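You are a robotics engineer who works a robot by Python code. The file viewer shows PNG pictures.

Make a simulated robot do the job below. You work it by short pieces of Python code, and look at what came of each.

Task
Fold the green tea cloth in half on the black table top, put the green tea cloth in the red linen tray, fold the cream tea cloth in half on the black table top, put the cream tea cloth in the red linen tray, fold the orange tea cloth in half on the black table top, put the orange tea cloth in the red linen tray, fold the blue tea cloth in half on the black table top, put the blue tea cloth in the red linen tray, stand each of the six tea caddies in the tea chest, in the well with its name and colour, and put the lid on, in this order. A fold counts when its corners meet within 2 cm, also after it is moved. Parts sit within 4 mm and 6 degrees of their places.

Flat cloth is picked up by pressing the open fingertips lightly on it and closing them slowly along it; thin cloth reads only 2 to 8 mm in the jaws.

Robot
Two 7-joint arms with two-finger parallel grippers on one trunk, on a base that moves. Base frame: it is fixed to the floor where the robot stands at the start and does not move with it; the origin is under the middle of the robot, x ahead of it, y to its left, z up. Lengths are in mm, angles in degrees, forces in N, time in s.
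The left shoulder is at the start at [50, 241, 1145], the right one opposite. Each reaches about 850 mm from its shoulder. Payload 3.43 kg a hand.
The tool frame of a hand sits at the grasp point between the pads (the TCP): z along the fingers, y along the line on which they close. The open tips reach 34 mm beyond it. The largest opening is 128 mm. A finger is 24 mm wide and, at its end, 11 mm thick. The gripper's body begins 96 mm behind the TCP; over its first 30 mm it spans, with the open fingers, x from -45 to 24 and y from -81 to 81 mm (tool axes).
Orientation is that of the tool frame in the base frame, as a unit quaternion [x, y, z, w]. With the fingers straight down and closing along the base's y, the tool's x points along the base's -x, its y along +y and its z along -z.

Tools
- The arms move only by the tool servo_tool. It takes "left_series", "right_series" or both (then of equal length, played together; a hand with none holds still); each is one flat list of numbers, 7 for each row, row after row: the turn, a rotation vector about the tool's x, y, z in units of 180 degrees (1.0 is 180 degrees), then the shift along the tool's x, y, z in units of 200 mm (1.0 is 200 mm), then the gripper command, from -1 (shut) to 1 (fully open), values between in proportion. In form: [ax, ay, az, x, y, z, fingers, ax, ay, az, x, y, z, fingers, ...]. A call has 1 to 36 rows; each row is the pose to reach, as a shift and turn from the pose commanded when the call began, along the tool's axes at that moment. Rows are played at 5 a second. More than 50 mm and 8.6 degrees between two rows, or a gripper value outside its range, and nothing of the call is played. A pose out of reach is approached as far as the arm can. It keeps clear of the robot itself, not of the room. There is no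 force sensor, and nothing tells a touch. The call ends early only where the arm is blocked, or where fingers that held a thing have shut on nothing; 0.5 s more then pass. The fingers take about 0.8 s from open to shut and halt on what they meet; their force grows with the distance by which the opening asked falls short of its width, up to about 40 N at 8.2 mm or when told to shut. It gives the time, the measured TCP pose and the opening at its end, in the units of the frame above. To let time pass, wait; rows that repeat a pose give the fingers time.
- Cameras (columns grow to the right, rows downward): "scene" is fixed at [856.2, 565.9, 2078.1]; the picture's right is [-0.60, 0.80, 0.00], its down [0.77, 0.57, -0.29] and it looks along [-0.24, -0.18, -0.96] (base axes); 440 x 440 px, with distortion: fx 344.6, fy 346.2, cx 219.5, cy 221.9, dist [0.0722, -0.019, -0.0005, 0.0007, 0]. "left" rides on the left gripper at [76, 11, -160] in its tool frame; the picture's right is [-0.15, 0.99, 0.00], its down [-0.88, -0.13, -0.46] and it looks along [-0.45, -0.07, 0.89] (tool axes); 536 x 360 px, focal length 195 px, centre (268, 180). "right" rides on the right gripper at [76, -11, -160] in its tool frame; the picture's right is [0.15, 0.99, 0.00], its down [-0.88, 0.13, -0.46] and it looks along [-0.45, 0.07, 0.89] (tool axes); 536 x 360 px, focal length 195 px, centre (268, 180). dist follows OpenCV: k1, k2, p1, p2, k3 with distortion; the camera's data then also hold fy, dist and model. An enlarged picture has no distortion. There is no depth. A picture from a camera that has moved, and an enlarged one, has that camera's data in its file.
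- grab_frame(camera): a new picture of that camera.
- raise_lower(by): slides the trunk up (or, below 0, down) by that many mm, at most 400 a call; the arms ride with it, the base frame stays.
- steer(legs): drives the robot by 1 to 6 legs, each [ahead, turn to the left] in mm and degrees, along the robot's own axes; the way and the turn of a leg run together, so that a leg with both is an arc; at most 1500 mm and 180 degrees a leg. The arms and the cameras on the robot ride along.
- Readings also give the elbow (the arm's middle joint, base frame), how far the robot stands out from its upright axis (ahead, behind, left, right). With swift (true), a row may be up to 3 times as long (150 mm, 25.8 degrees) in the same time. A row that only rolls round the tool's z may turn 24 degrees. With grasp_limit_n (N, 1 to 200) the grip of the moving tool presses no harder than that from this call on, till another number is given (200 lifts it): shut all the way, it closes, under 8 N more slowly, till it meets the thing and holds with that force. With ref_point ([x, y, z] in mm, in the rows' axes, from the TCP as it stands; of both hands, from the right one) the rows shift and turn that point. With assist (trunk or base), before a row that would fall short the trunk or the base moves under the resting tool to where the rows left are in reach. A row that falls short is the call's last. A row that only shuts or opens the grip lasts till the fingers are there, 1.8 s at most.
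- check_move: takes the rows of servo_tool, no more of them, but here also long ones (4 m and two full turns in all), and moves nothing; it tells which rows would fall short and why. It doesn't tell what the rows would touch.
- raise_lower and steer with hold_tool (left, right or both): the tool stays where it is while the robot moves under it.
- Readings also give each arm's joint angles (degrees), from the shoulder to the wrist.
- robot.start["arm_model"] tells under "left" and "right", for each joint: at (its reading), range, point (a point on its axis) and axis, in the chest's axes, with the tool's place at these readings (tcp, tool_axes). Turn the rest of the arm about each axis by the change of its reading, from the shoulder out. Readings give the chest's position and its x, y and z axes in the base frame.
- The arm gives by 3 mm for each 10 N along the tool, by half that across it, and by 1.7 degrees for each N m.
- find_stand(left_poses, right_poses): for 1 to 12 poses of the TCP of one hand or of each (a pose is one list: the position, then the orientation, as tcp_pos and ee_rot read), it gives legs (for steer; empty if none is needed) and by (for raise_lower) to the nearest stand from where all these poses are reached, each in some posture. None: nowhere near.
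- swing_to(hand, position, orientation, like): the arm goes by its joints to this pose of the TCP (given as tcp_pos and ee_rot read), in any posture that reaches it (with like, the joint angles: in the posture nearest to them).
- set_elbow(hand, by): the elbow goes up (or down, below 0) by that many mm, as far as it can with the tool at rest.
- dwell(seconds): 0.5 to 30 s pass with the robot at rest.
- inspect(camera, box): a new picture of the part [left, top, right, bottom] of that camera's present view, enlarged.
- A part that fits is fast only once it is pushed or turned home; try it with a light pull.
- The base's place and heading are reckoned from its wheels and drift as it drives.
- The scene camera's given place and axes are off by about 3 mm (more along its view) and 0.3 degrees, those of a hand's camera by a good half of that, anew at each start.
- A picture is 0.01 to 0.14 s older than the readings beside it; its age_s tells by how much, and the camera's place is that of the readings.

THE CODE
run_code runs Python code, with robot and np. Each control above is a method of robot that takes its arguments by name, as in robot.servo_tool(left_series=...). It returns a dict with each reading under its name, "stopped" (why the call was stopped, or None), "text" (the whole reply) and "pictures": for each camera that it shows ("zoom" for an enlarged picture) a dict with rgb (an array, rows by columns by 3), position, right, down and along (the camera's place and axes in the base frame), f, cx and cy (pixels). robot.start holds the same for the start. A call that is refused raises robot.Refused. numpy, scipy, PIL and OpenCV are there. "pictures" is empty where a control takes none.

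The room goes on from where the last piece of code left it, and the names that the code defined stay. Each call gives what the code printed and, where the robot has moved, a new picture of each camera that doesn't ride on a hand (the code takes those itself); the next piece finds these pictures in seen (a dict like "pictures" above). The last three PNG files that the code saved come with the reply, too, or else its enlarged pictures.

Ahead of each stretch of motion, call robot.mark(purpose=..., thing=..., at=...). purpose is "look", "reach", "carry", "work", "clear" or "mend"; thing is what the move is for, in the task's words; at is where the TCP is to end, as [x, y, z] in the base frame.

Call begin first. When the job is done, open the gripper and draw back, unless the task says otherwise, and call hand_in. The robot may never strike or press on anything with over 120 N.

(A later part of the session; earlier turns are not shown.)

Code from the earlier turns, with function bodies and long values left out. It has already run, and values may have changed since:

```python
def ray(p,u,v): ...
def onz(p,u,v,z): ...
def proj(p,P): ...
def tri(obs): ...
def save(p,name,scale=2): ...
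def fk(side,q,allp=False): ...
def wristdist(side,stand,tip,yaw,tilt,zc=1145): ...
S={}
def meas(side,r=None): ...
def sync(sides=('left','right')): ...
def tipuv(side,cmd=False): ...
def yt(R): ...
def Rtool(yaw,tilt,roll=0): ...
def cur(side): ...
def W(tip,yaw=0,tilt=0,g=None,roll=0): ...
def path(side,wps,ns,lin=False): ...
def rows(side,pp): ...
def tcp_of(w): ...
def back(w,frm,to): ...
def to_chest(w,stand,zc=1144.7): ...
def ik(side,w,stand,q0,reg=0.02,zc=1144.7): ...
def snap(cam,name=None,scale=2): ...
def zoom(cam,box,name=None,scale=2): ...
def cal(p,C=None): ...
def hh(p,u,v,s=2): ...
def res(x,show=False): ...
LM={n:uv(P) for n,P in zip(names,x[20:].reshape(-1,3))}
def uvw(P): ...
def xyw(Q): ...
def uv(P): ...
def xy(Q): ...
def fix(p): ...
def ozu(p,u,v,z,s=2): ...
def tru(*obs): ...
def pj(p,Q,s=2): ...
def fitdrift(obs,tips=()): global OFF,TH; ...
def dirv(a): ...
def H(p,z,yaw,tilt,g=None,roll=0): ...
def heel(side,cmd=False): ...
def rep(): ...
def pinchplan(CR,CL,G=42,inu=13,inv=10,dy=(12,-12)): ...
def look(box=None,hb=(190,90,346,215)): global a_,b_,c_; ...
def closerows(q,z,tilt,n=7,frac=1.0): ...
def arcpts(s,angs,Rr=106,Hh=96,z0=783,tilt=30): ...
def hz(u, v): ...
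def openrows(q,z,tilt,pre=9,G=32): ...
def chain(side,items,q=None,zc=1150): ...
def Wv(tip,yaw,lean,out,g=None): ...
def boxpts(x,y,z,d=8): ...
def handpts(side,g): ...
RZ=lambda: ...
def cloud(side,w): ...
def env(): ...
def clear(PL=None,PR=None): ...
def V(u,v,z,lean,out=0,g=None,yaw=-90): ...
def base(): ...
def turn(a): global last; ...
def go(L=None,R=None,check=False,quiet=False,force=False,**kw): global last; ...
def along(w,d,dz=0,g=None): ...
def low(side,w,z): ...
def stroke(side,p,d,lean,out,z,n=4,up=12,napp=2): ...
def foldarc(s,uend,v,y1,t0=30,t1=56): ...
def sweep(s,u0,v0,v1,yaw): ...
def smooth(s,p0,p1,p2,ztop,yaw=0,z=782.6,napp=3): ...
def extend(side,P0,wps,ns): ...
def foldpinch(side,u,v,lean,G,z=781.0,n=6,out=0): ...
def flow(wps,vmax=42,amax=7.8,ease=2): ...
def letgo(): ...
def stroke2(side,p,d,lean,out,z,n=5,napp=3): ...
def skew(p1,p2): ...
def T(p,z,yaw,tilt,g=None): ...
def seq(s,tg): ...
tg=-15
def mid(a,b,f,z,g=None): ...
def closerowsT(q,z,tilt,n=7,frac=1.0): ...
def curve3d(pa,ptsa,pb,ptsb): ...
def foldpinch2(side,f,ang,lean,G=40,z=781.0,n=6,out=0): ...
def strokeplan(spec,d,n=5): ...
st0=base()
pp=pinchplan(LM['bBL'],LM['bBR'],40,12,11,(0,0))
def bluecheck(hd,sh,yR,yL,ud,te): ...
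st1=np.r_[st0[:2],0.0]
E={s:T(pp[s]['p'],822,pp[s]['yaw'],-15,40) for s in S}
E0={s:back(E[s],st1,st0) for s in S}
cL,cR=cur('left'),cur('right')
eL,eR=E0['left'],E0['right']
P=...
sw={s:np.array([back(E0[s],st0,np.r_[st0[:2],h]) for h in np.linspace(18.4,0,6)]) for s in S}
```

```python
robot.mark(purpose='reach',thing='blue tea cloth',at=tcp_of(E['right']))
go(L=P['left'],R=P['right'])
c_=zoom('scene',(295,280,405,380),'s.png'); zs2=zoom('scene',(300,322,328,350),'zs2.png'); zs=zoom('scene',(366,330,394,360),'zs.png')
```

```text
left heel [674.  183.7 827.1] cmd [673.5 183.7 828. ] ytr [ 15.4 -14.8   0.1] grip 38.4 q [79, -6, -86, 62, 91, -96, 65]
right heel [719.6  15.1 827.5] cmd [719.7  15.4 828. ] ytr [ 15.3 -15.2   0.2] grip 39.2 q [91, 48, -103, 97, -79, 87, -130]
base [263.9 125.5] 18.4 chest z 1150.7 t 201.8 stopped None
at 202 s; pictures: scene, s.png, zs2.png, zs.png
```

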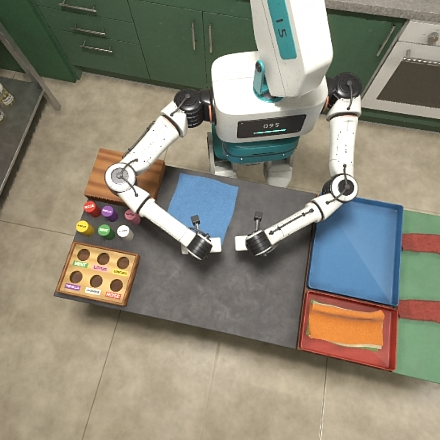

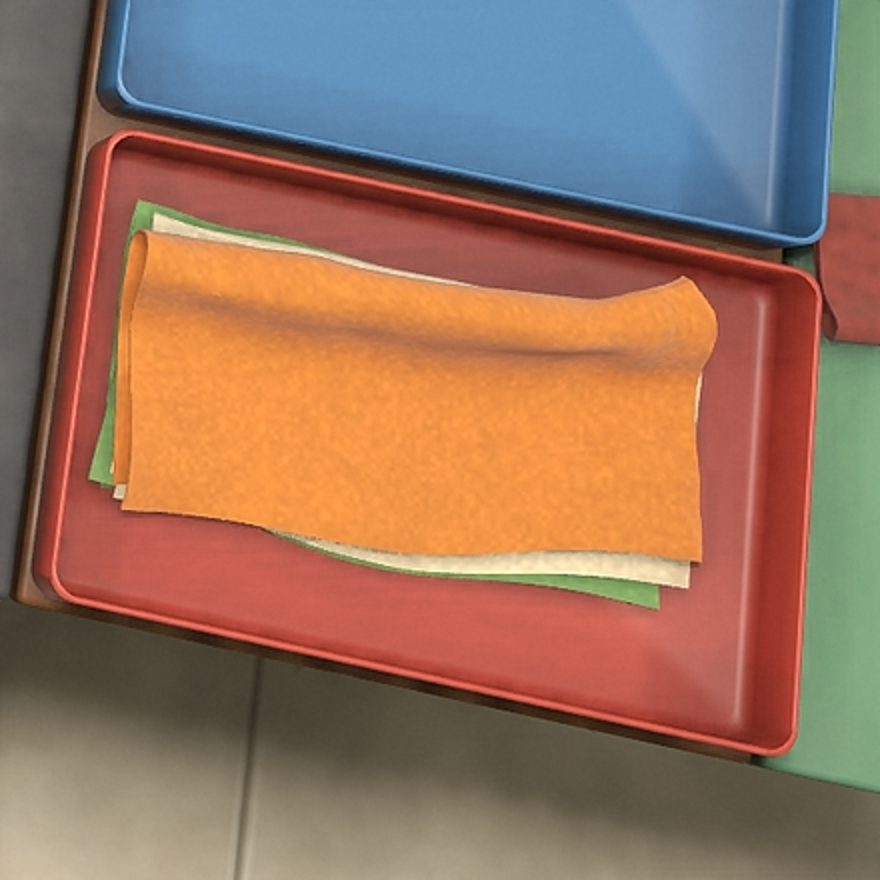

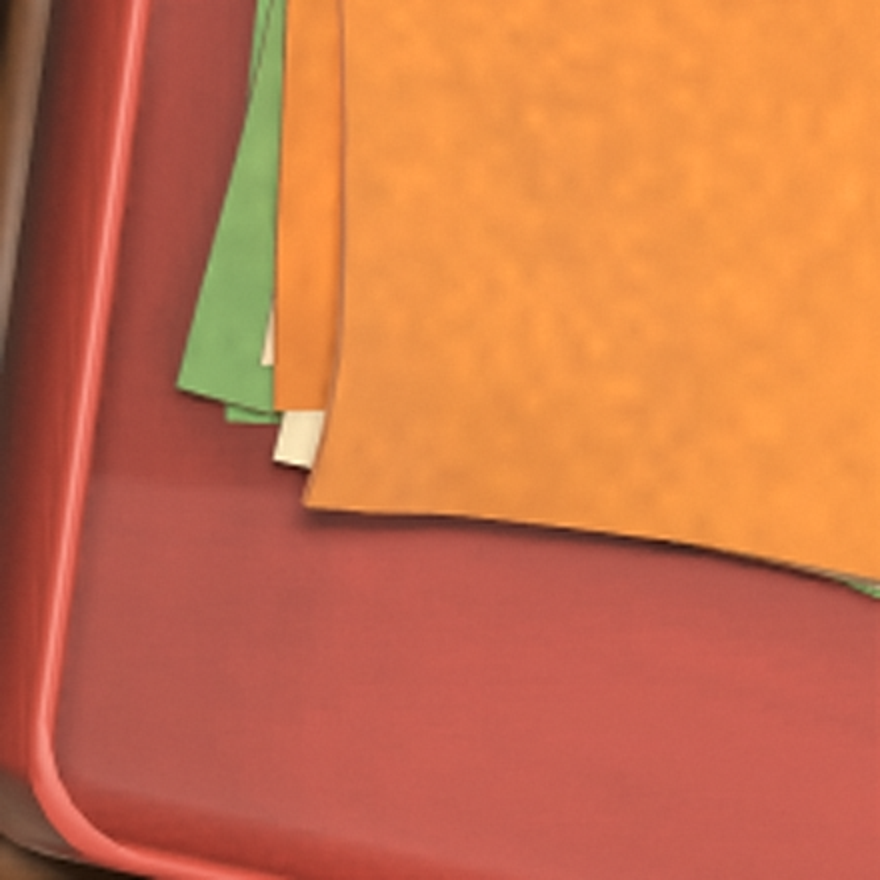

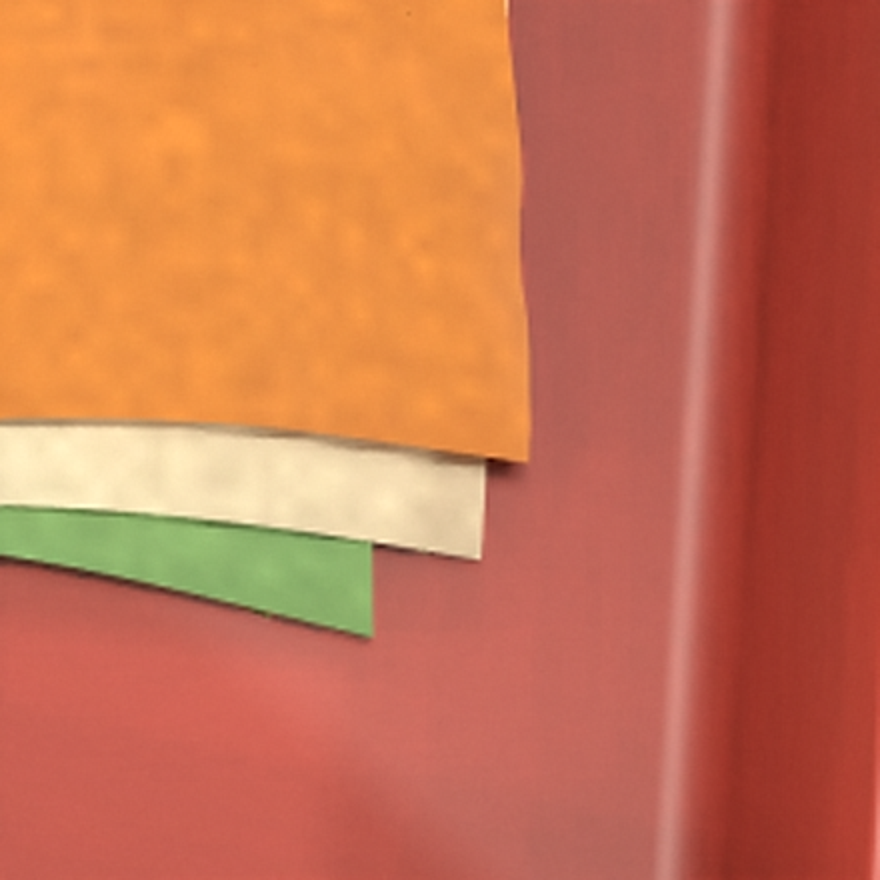

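```python
print({k:np.round(v,1).tolist() for k,v in LM.items()})
turn(-18.4)
fr=snap('right','fr.png'); fl=snap('left','fl.png'); c_=zoom('scene',(150,165,260,275),'s.png')
```

```text
{'bBL': [693.9, -162.0, 785.7], 'bTL': [443.0, -145.8, 785.0], 'bTR': [456.9, 103.5, 785.0], 'cTL': [740.8, -156.1, 784.3], 'cTR': [736.9, 93.3, 785.1], 'cBL': [992.6, -154.5, 786.4], 'cBR': [989.0, 94.2, 785.2], 'gBL': [986.1, 133.9, 785.2], 'gTR': [745.0, 393.9, 785.2], 'oTL': [451.1, 143.2, 786.2], 'oTR': [450.6, 391.1, 785.0], 'oBL': [701.9, 139.5, 785.2], 'oBR': [702.8, 387.7, 785.1], 'knob': [526.2, -343.3, 862.2], 'lidNR': [424.2, -475.5, 832.6], 'lidFL': [629.7, -210.7, 835.0], 'lidFLb': [629.1, -210.8, 782.4], 'lotus': [674.7, -272.2, 848.5], 'perilla': [680.0, -361.6, 848.2], 'jasmine': [742.3, -281.4, 848.2], 'rose': [675.7, -432.3, 848.3], 'ginger': [754.8, -434.3, 849.1], 'mint': [753.5, -351.7, 848.5], 'w_ginger': [852.0, -259.3, 811.3], 'w_lotus': [851.8, -335.4, 811.6], 'w_mint': [851.7, -411.4, 812.0], 'w_rose': [935.7, -259.7, 811.8], 'w_jasmine': [935.8, -335.7, 811.7], 'w_perilla': [935.2, -411.7, 811.5], 'chNLb': [811.8, -211.5, 782.0], 'gBR': [995.9, 382.5, 785.2], 'gTL': [735.6, 145.7, 785.2], 'bBR': [707.2, 87.1, 785.2], 'tFL': [1010.0, 724.0, 824.0], 'tNL': [818.7, 725.3, 824.0], 'tNR': [818.7, 422.5, 824.0], 'tFR': [1011.3, 421.4, 824.0]}
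left heel [671.   49.  827.5] cmd [671.   49.  827.5] ytr [ -3.5 -14.7   0.1] grip 38.4 q [79, -6, -86, 62, 91, -96, 65]
right heel [ 659.9 -125.   827.7] cmd [ 659.9 -125.   827.7] ytr [ -3.5 -15.1   0.3] grip 39.2 q [91, 48, -103, 97, -79, 87, -130]
base [266.  126.9] -0.5 chest z 1150.6 t 203.5 stopped None
at 203 s; pictures: scene, fr.png, fl.png, s.png
```

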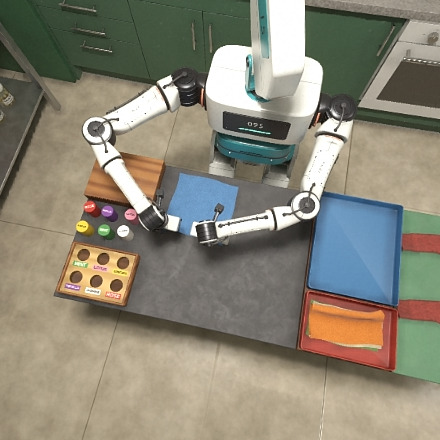

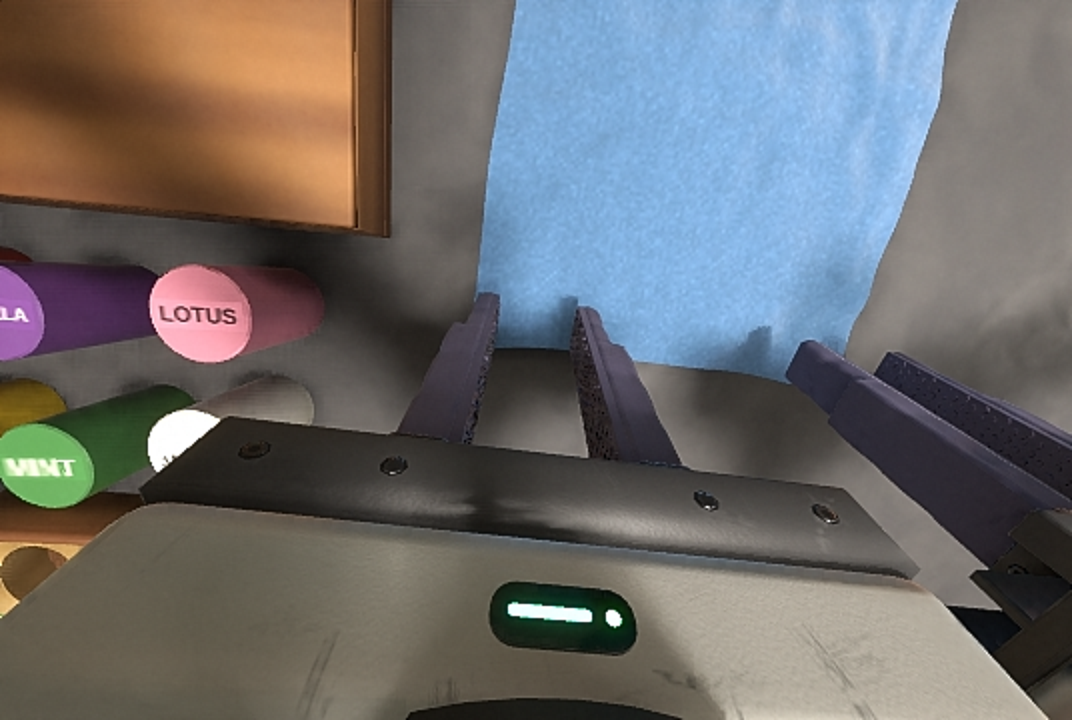

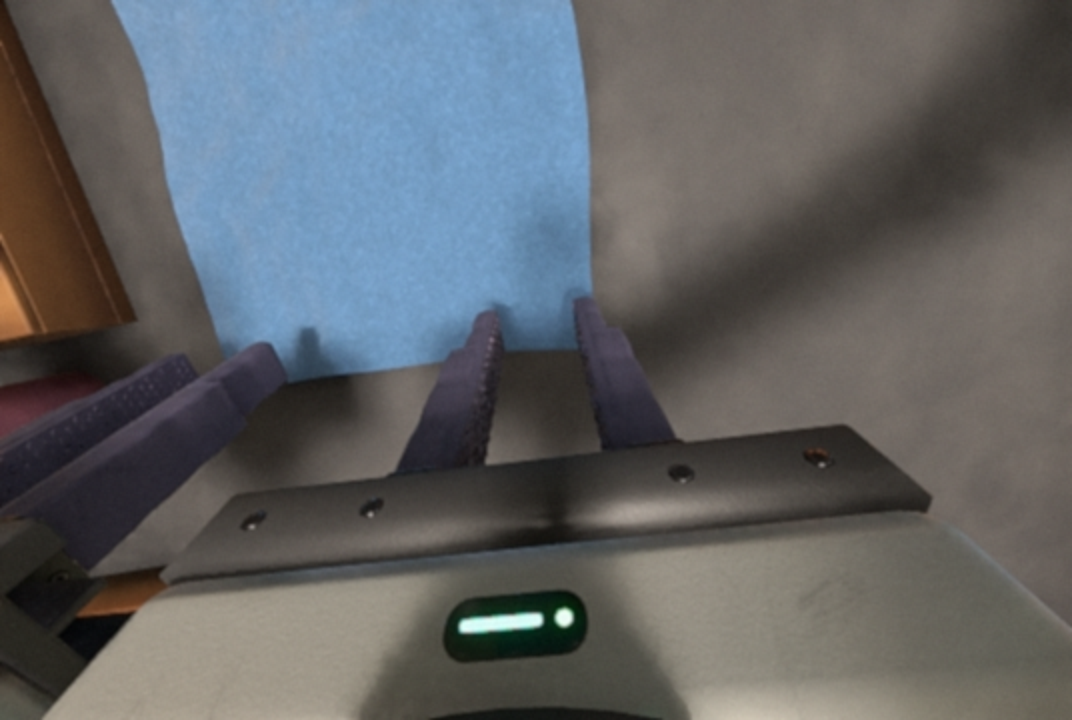

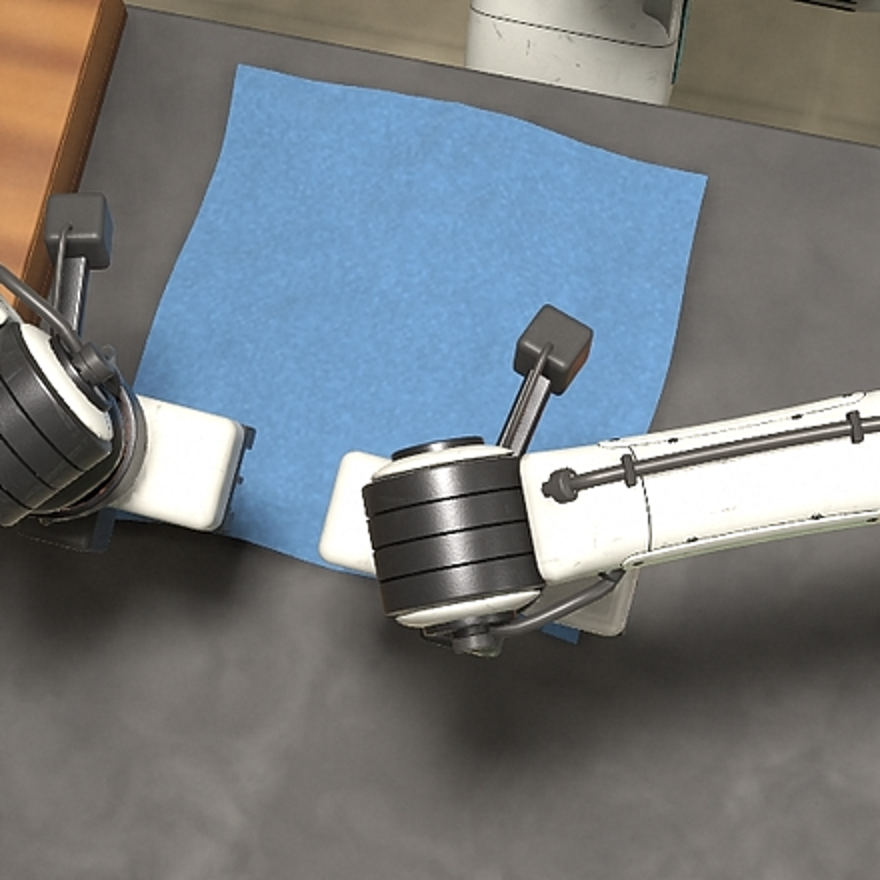

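```python
fitdrift([(fr,390,236,LM['lidFLb']),(fl,134,321,LM['lidFLb']),(fr,200,313,LM['lotus']),(fr,46,465,LM['mint'])])
rep()
for p in [(497,347),(535,347),(570,349),(670,364),(785,381),(479,280),(486,200),(850,340),(880,260)]: print('r',p,ozu(fr,*p,784))
for p in [(505,350),(540,350),(577,350),(400,368),(290,381),(592,290),(589,200),(220,345)]: print('l',p,ozu(fl,*p,784))
print(ozu(c_,576,644,785),ozu(c_,238,64,785),ozu(c_,707,176,785))
```

```text
drift [-4.34, 1.67, -0.34] 
 [[ 0.1 -0.1  0. ]
 [-0.5 -0.3  0.4]
 [ 0.6  0.7 -0.5]
 [-0.2 -0.3  0.2]]
left heel [667.1  53.1 827.5] cmd [667.1  53.1 827.5] ytr [ -3.1 -14.7   0.1] grip 38.4 q [79, -6, -86, 62, 91, -96, 65]
right heel [ 657.1 -121.   827.7] cmd [ 657.1 -121.   827.7] ytr [ -3.1 -15.1   0.3] grip 39.2 q [91, 48, -103, 97, -79, 87, -130]
base [261.7 128.5] -0.2 chest z 1150.6 t 203.5 stopped None
r (497, 347) [ 691.4 -142.3  784. ]
r (535, 347) [ 689.5 -118.   784. ]
r (570, 349) [689.  -95.3 784. ]
r (670, 364) [693.9 -28.1 784. ]
r (785, 381) [699.5  52.5 784. ]
r (479, 280) [ 650.3 -156.   784. ]
r (486, 200) [ 603.6 -154.5  784. ]
r (850, 340) [668.4  90.5 784. ]
r (880, 260) [616.1  96.7 784. ]
l (505, 350) [695.6  27.6 784. ]
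l (540, 350) [699.9  49.7 784. ]
l (577, 350) [704.4  73.  784. ]
l (400, 368) [694.1 -43.  784. ]
l (290, 381) [ 688.6 -118.8  784. ]
l (592, 290) [669.   88.7 784. ]
l (589, 200) [617.1  95.7 784. ]
l (220, 345) [ 656.2 -157.1  784. ]
[708.6  86.1 785. ] [ 442.8 -146.1  785. ] [456.1 102.4 785. ]
at 203 s; pictures: none, as the robot has not moved
```

```python
pp['left']['p']=np.array([689.0,50.5]); pp['right']['p']=np.array([681.0,-123.0])
P={}
for s in S:
    q=pp[s]; a=path(s,[T(q['p'],795,q['yaw'],tg,40),T(q['p'],781.2,q['yaw'],tg,40)],[2,3])
    c=closerowsT(q,781.2,tg,7,.55); e=c[-1]
    P[s]=np.vstack([a,c,[e,e+[2,1,4,0,1,0,0],e+[8,5,10,0,3,0,0]]])
clear(P['left'],P['right'])
robot.mark(purpose='reach',thing='blue tea cloth',at=tcp_of(P['right'][-4]))
go(L=P['left'],R=P['right']); look((150,165,260,275))
```

```text
min hand-hand, left-room, right-room, lowest z: [ 22.5 210.   59.1 781.1] rows [14 12  2  4]
left heel [674.6  46.8 796.8] cmd [674.2  47.1 796.6] ytr [ -3.2 -12.    0. ] grip 2.4 q [76, -7, -87, 60, 87, -92, 64]
right heel [ 667.1 -106.9  797. ] cmd [ 667.2 -107.2  796.6] ytr [ -3.3 -11.9   0.2] grip 1.6 q [88, 46, -103, 97, -84, 82, -127]
base [261.7 128.5] -0.2 chest z 1150.6 t 207.7 stopped None
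at 208 s; pictures: scene, rl.png, s.png
```

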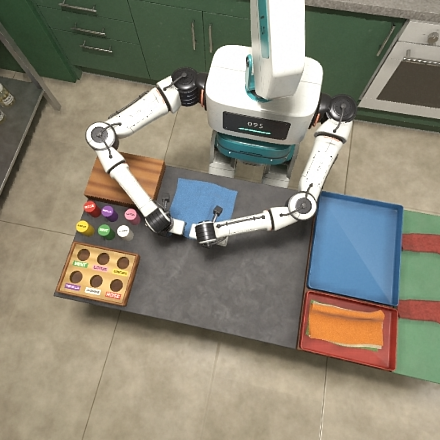

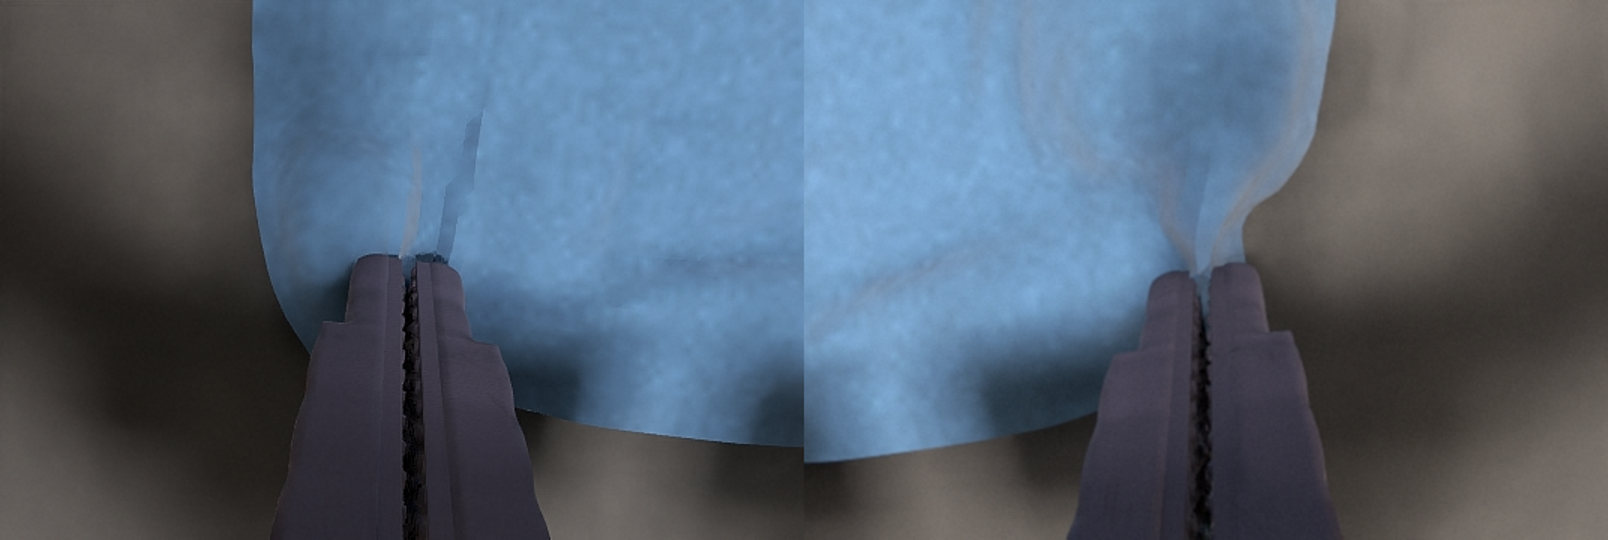

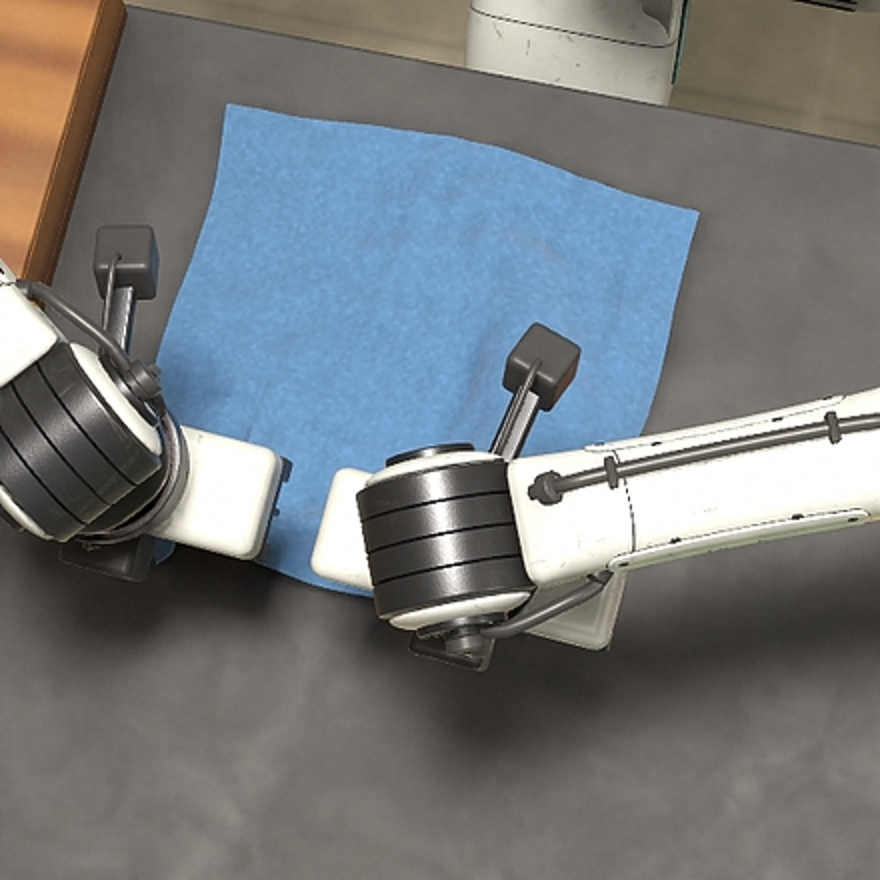

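```python
vR,vL=40.0,194.0
P=flow({'right':[T((730,vR-95),794,-2,-6,0),T((790,vR-25),796,-1,3,0),T((860,vR),800,0,14,0),T((950,vR),806,0,28,0)],
        'left':[T((735,vL-95),794,-2,-6,0),T((792,vL-25),796,-1,3,0),T((860,vL),800,0,14,0),T((950,vL),806,0,28,0)]},vmax=30)
print(len(P['left'])); clear(P['left'],P['right']); print('sep',np.linalg.norm(P['left'][:,:3]-P['right'][:,:3],axis=1).round(1))
robot.mark(purpose='work',thing='blue tea cloth',at=tcp_of(P['right'][-1]))
go(L=P['left'],R=P['right']); look((175,220,285,330),hb=(110,0,426,212))
```

```text
12
min hand-hand, left-room, right-room, lowest z: [ 22.  179.  105.1 792.2] rows [11 11  0  0]
sep [154.4 154.2 154.1 154.  154.  154.  154.  154.  154.  154.  154.  154. ]
left heel [929.2 193.9 795.6] cmd [929.7 194.  795.2] ytr [-0.1 27.9  0. ] grip 2.4 q [79, 12, -92, 62, 58, -65, 58]
right heel [929.6  40.3 795. ] cmd [929.7  40.  795.2] ytr [-0.  27.9 -0.4] grip 1.6 q [86, 13, -106, 64, -112, 58, -119]
base [261.7 128.5] -0.2 chest z 1150.5 t 210.7 stopped None
at 211 s; pictures: scene, rl.png, s.png
```

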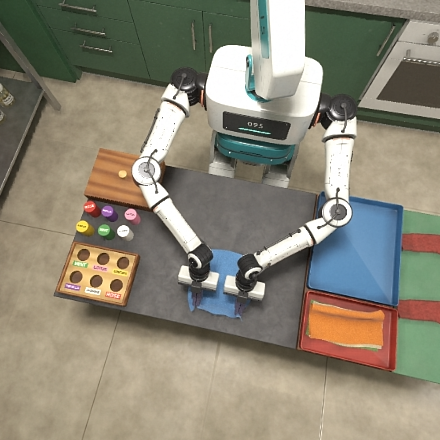

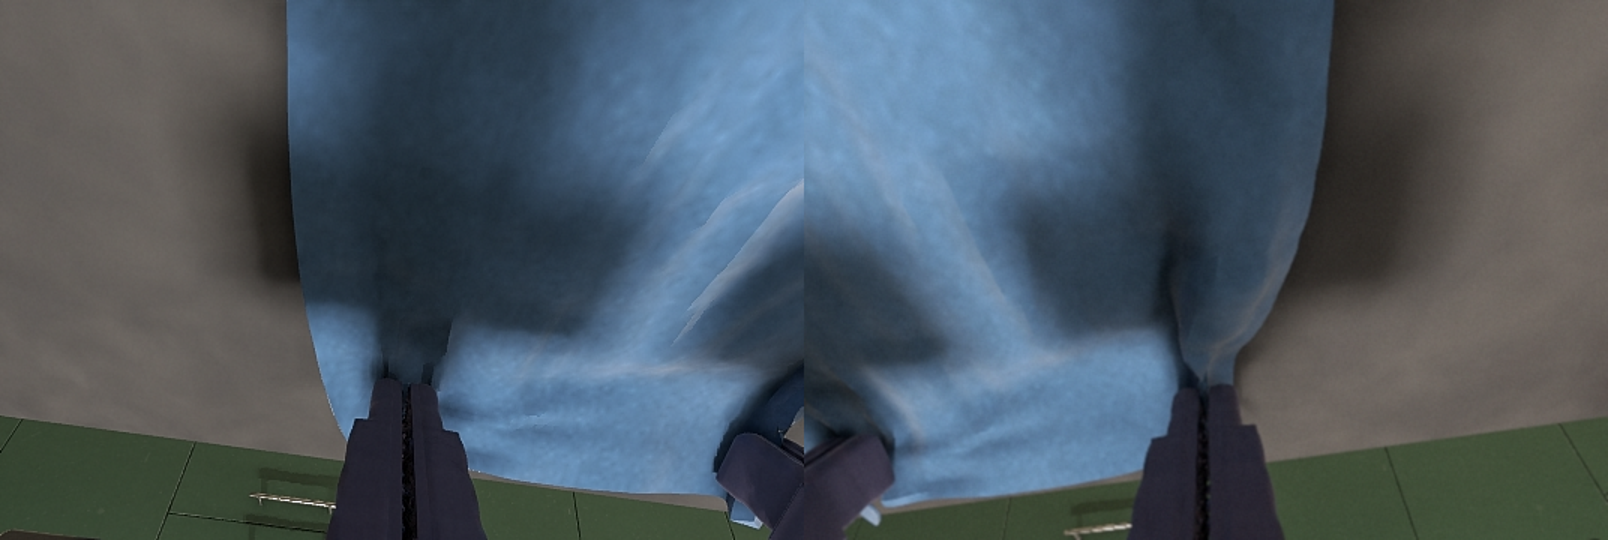

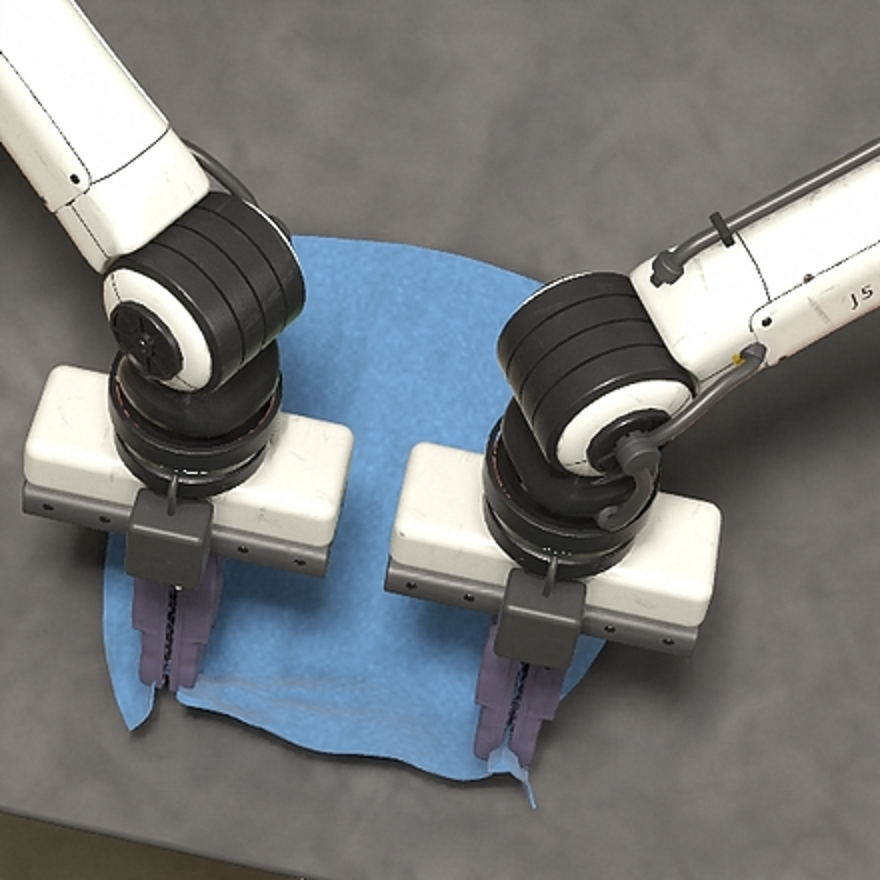

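```python
for p in [(292,236),(400,244),(470,258),(540,283)]: print(p,ozu(c_,*p,784))
P={}
for s,v,y1 in (('right',vR-2,4),('left',vL-2,-2)):
    h=heel(s,True); d=h[0]-792
    pts=[(0.05,808),(0.25,842),(0.52,860),(0.78,853),(1.0,826)]
    P[s]=[H((h[0]-f*d,h[1]+(v-h[1])*min(1,f*3)),z,y1*f,28+(52-28)*min(1,f*1.2),0) for f,z in pts]
P=flow(P,vmax=24,amax=6); print(len(P['left'])); clear(P['left'],P['right'])
ext={s:np.vstack([P[s],H((752,P[s][-1][1]),793,P[s][-1][3],52,0),H((742,P[s][-1][1]),793,P[s][-1][3],52,30),H((712,P[s][-1][1]),820,P[s][-1][3],38,30)]) for s in S}
go(L=ext['left'],R=ext['right'],check=True)
```

```text
(292, 236) [730.  49. 784.]
(400, 244) [723.5 100.6 784. ]
(470, 258) [723.4 134.8 784. ]
(540, 283) [728.7 169.8 784. ]
10
min hand-hand, left-room, right-room, lowest z: [ 22.1 174.8 193.6 802.8] rows [0 9 9 0]
left 13 rows, max step [51.9 14. ]
right 13 rows, max step [51.9 14. ]
every row is in reach
at 211 s; pictures: scene
```

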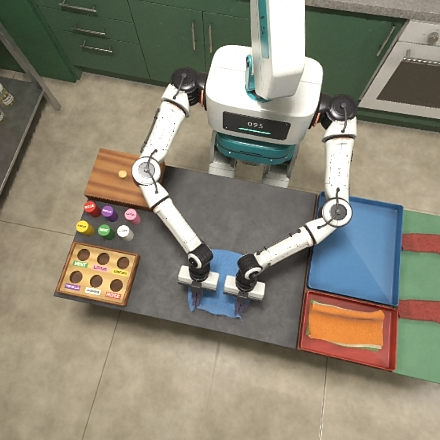

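```python
P={}
for s,v,y1 in (('right',vR-1,4),('left',vL-1,-2)):
    h=heel(s,True); d=h[0]-798
    pts=[(0.05,808),(0.26,842),(0.54,858),(0.80,849),(1.0,822)]
    P[s]=[H((h[0]-f*d,h[1]+(v-h[1])*min(1,f*3)),z,y1*f,28+(52-28)*min(1,f*1.2),0) for f,z in pts]
P=flow(P,vmax=24,amax=6)
robot.mark(purpose='work',thing='blue tea cloth',at=tcp_of(P['right'][-1]))
go(L=P['left'],R=P['right']); look((175,220,275,320),hb=(90,20,446,259))
```

```text
left heel [797.9 192.7 821.8] cmd [798. 193. 822.] ytr [-1.9 52.2  0.2] grip 2.4 q [75, 27, -104, 115, 16, -83, 101]
right heel [797.8  38.8 821.5] cmd [798.  39. 822.] ytr [ 4.  51.8 -0.1] grip 1.6 q [85, 29, -116, 118, -162, 75, -73]
base [261.7 128.5] -0.2 chest z 1150.4 t 213.1 stopped None
at 213 s; pictures: scene, rl.png, s.png
```

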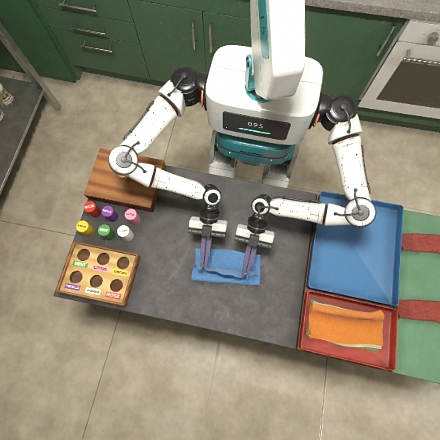

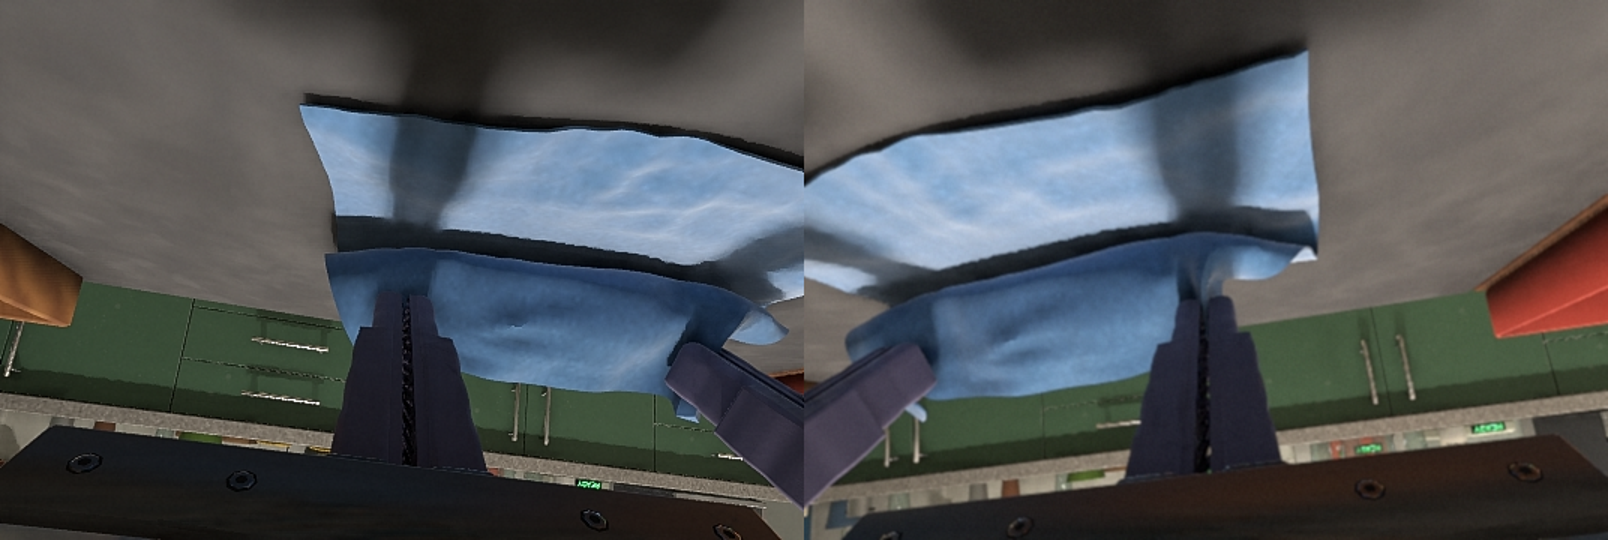

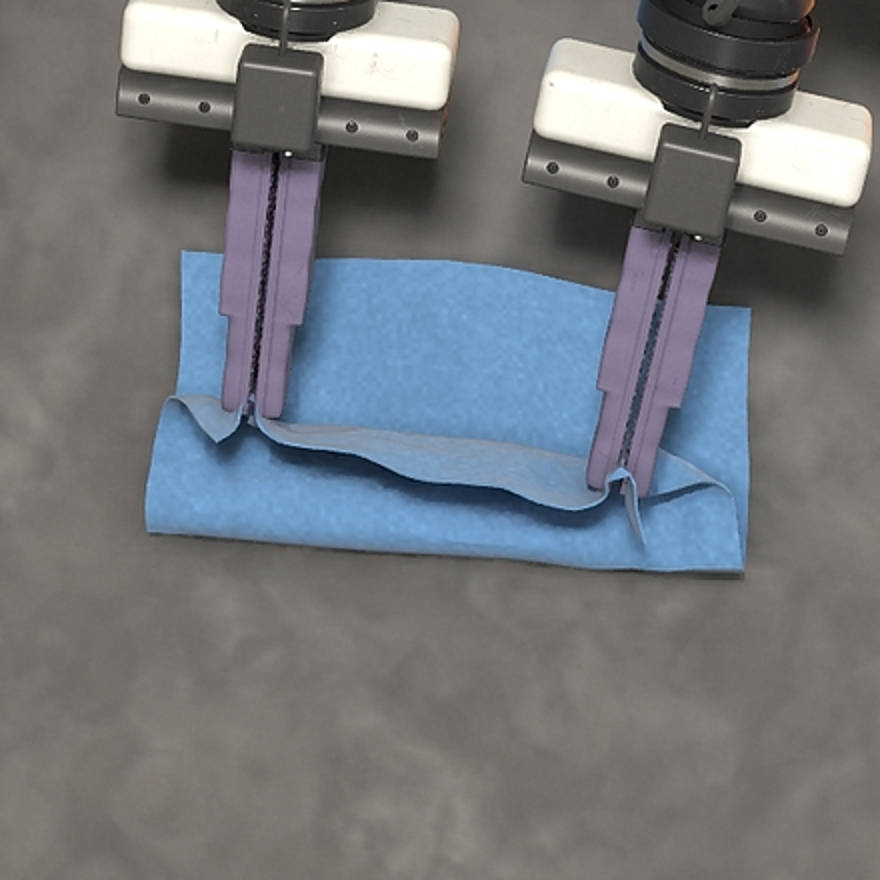

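```python
print('near R',tru(hz(300,104),(c_,182,251)),'near L',tru(hz(1307,50),(c_,751,309)))
for p in [(146,532),(300,546),(450,556),(600,569),(744,577)]: print('fold',p,ozu(c_,*p,790))
print('J base R',tru(hz(326,254),(c_,168,400)),'L',tru(hz(1312,250),(c_,727,490)))
print('tip R',tru(hz(922,420),(c_,219,443)),'tip L',tru(hz(697,421),(c_,645,551)))
```

```text
near R (array([738.8, -11. , 784.2]), [0.28994677850237466, 0.2899467785023413]) near L (array([714.1, 237.2, 784.1]), [0.5373396240412898, 0.537339624041358])
fold (146, 532) [861.9   1.7 790. ]
fold (300, 546) [854.5  66.8 790. ]
fold (450, 556) [845.8 129.8 790. ]
fold (600, 569) [838.4 192.7 790. ]
fold (744, 577) [829.5 252.7 790. ]
J base R (array([807.4,   0. , 804.7]), [0.1308191294388267, 0.1308191294388178]) L (array([797.3, 241.5, 807.4]), [3.274595530487328, 3.274595530487402])
tip R (array([828.4,  29.7, 855.8]), [0.5776851921931705, 0.5776851921930787]) tip L (array([832.6, 211.4, 855.1]), [5.9673440783802265, 5.967344078380296])
at 213 s; pictures: none, as the robot has not moved
```

```python
P={}
for s,v,y1,ue,sg in (('right',39.3,7,768,-1),('left',192.7,2,753,1)):
    P[s]=path(s,[H(((798+ue)/2-2,v),808,y1,52,0),H((ue,v),793,y1,52,0),H((ue-2,v+sg*3),793,y1,52,18),H((ue-6,v+sg*8),794,y1,51,34),H((ue-30,v+sg*10-2),808,y1,42,34),H((ue-50,v+sg*12-4),836,y1,22,20)],[2,2,2,2,2,4])
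clear(P['left'],P['right']); go(L=P['left'],R=P['right'],check=True)
```

```text
min hand-hand, left-room, right-room, lowest z: [ 29.  163.6 168.2 792.6] rows [1 7 7 3]
left 14 rows, max step [15.7  5.5]
right 14 rows, max step [14.2  5.5]
every row is in reach
at 213 s; pictures: scene
```

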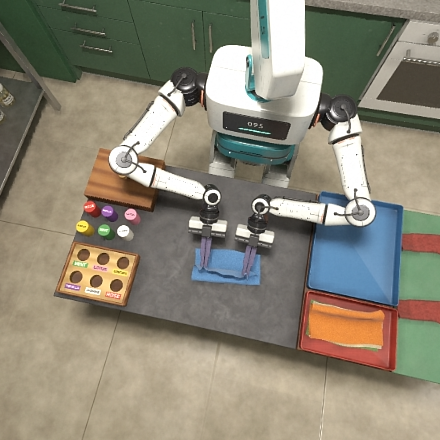

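```python
robot.mark(purpose='work',thing='blue tea cloth',at=tcp_of(P['right'][3]))
go(L=P['left'],R=P['right']); look((175,220,275,320),hb=(130,20,406,205))
```

```text
left heel [703.  200.8 835.7] cmd [703.  200.7 836. ] ytr [ 1.9 22.  -0.1] grip 19.6 q [78, 28, -90, 118, 56, -90, 91]
right heel [718.1  23.4 836.1] cmd [718.   23.3 836. ] ytr [ 7.1 21.6  0. ] grip 20.0 q [110, 28, -124, 118, -110, 58, -91]
base [261.7 128.5] -0.2 chest z 1150.9 t 216.5 stopped None
at 217 s; pictures: scene, rl.png, s.png
```

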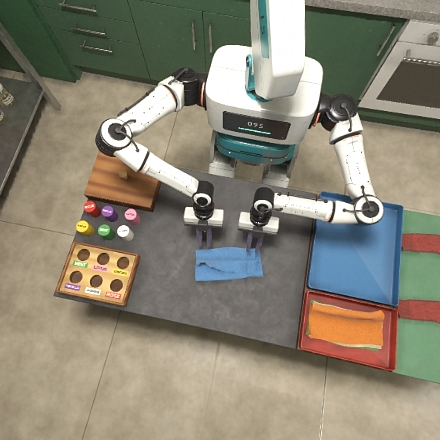

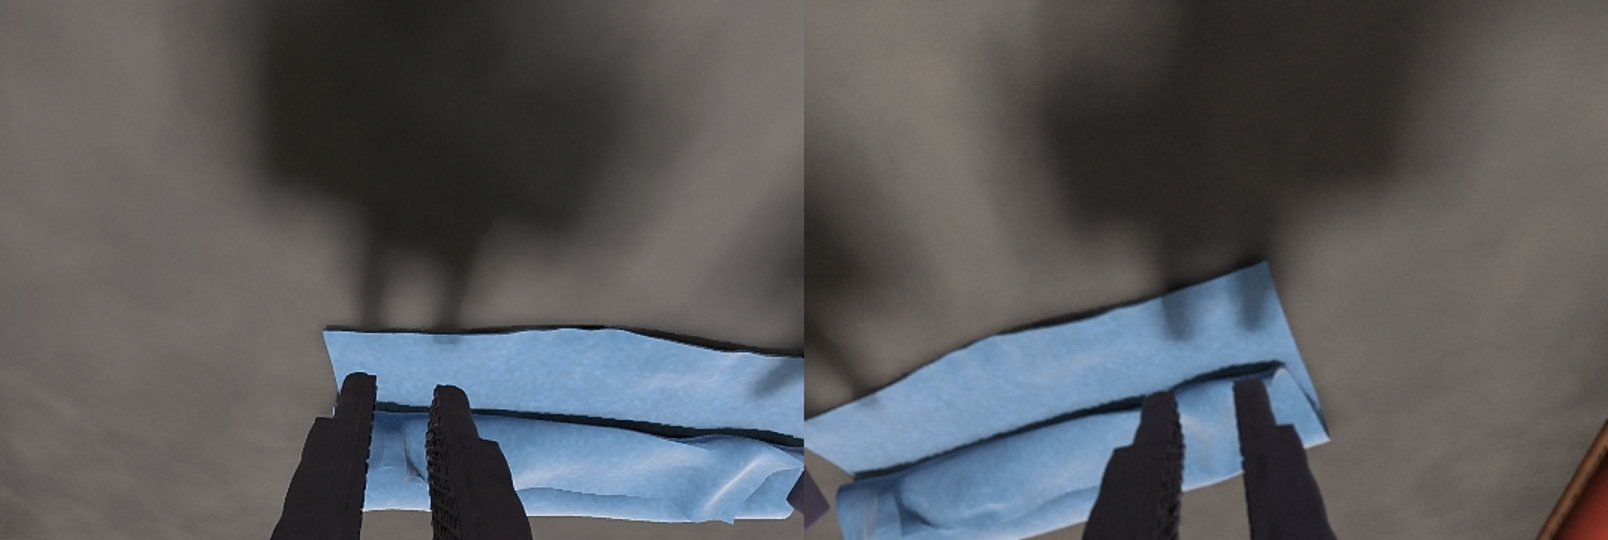

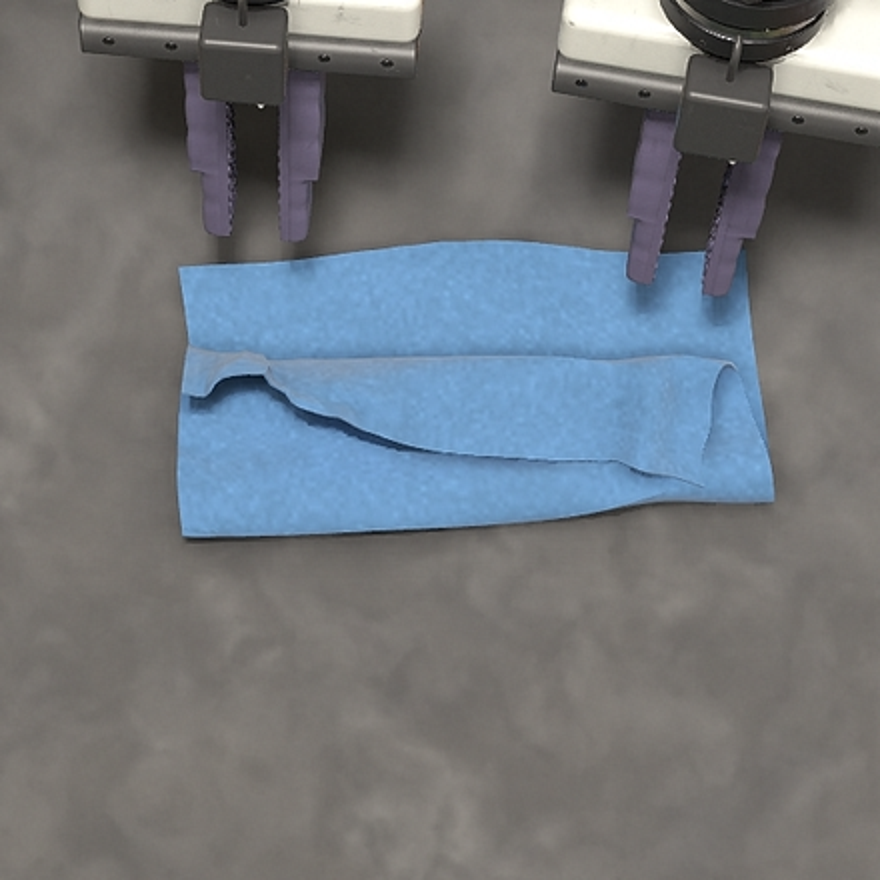

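```python
zr=zoom('right',(225,125,425,215),'zr.png'); zl=zoom('left',(120,100,320,215),'zl.png'); zs=zoom('scene',(190,240,268,290),'zs.png')
```

```text
at 217 s; pictures: zr.png, zl.png, zs.png
```

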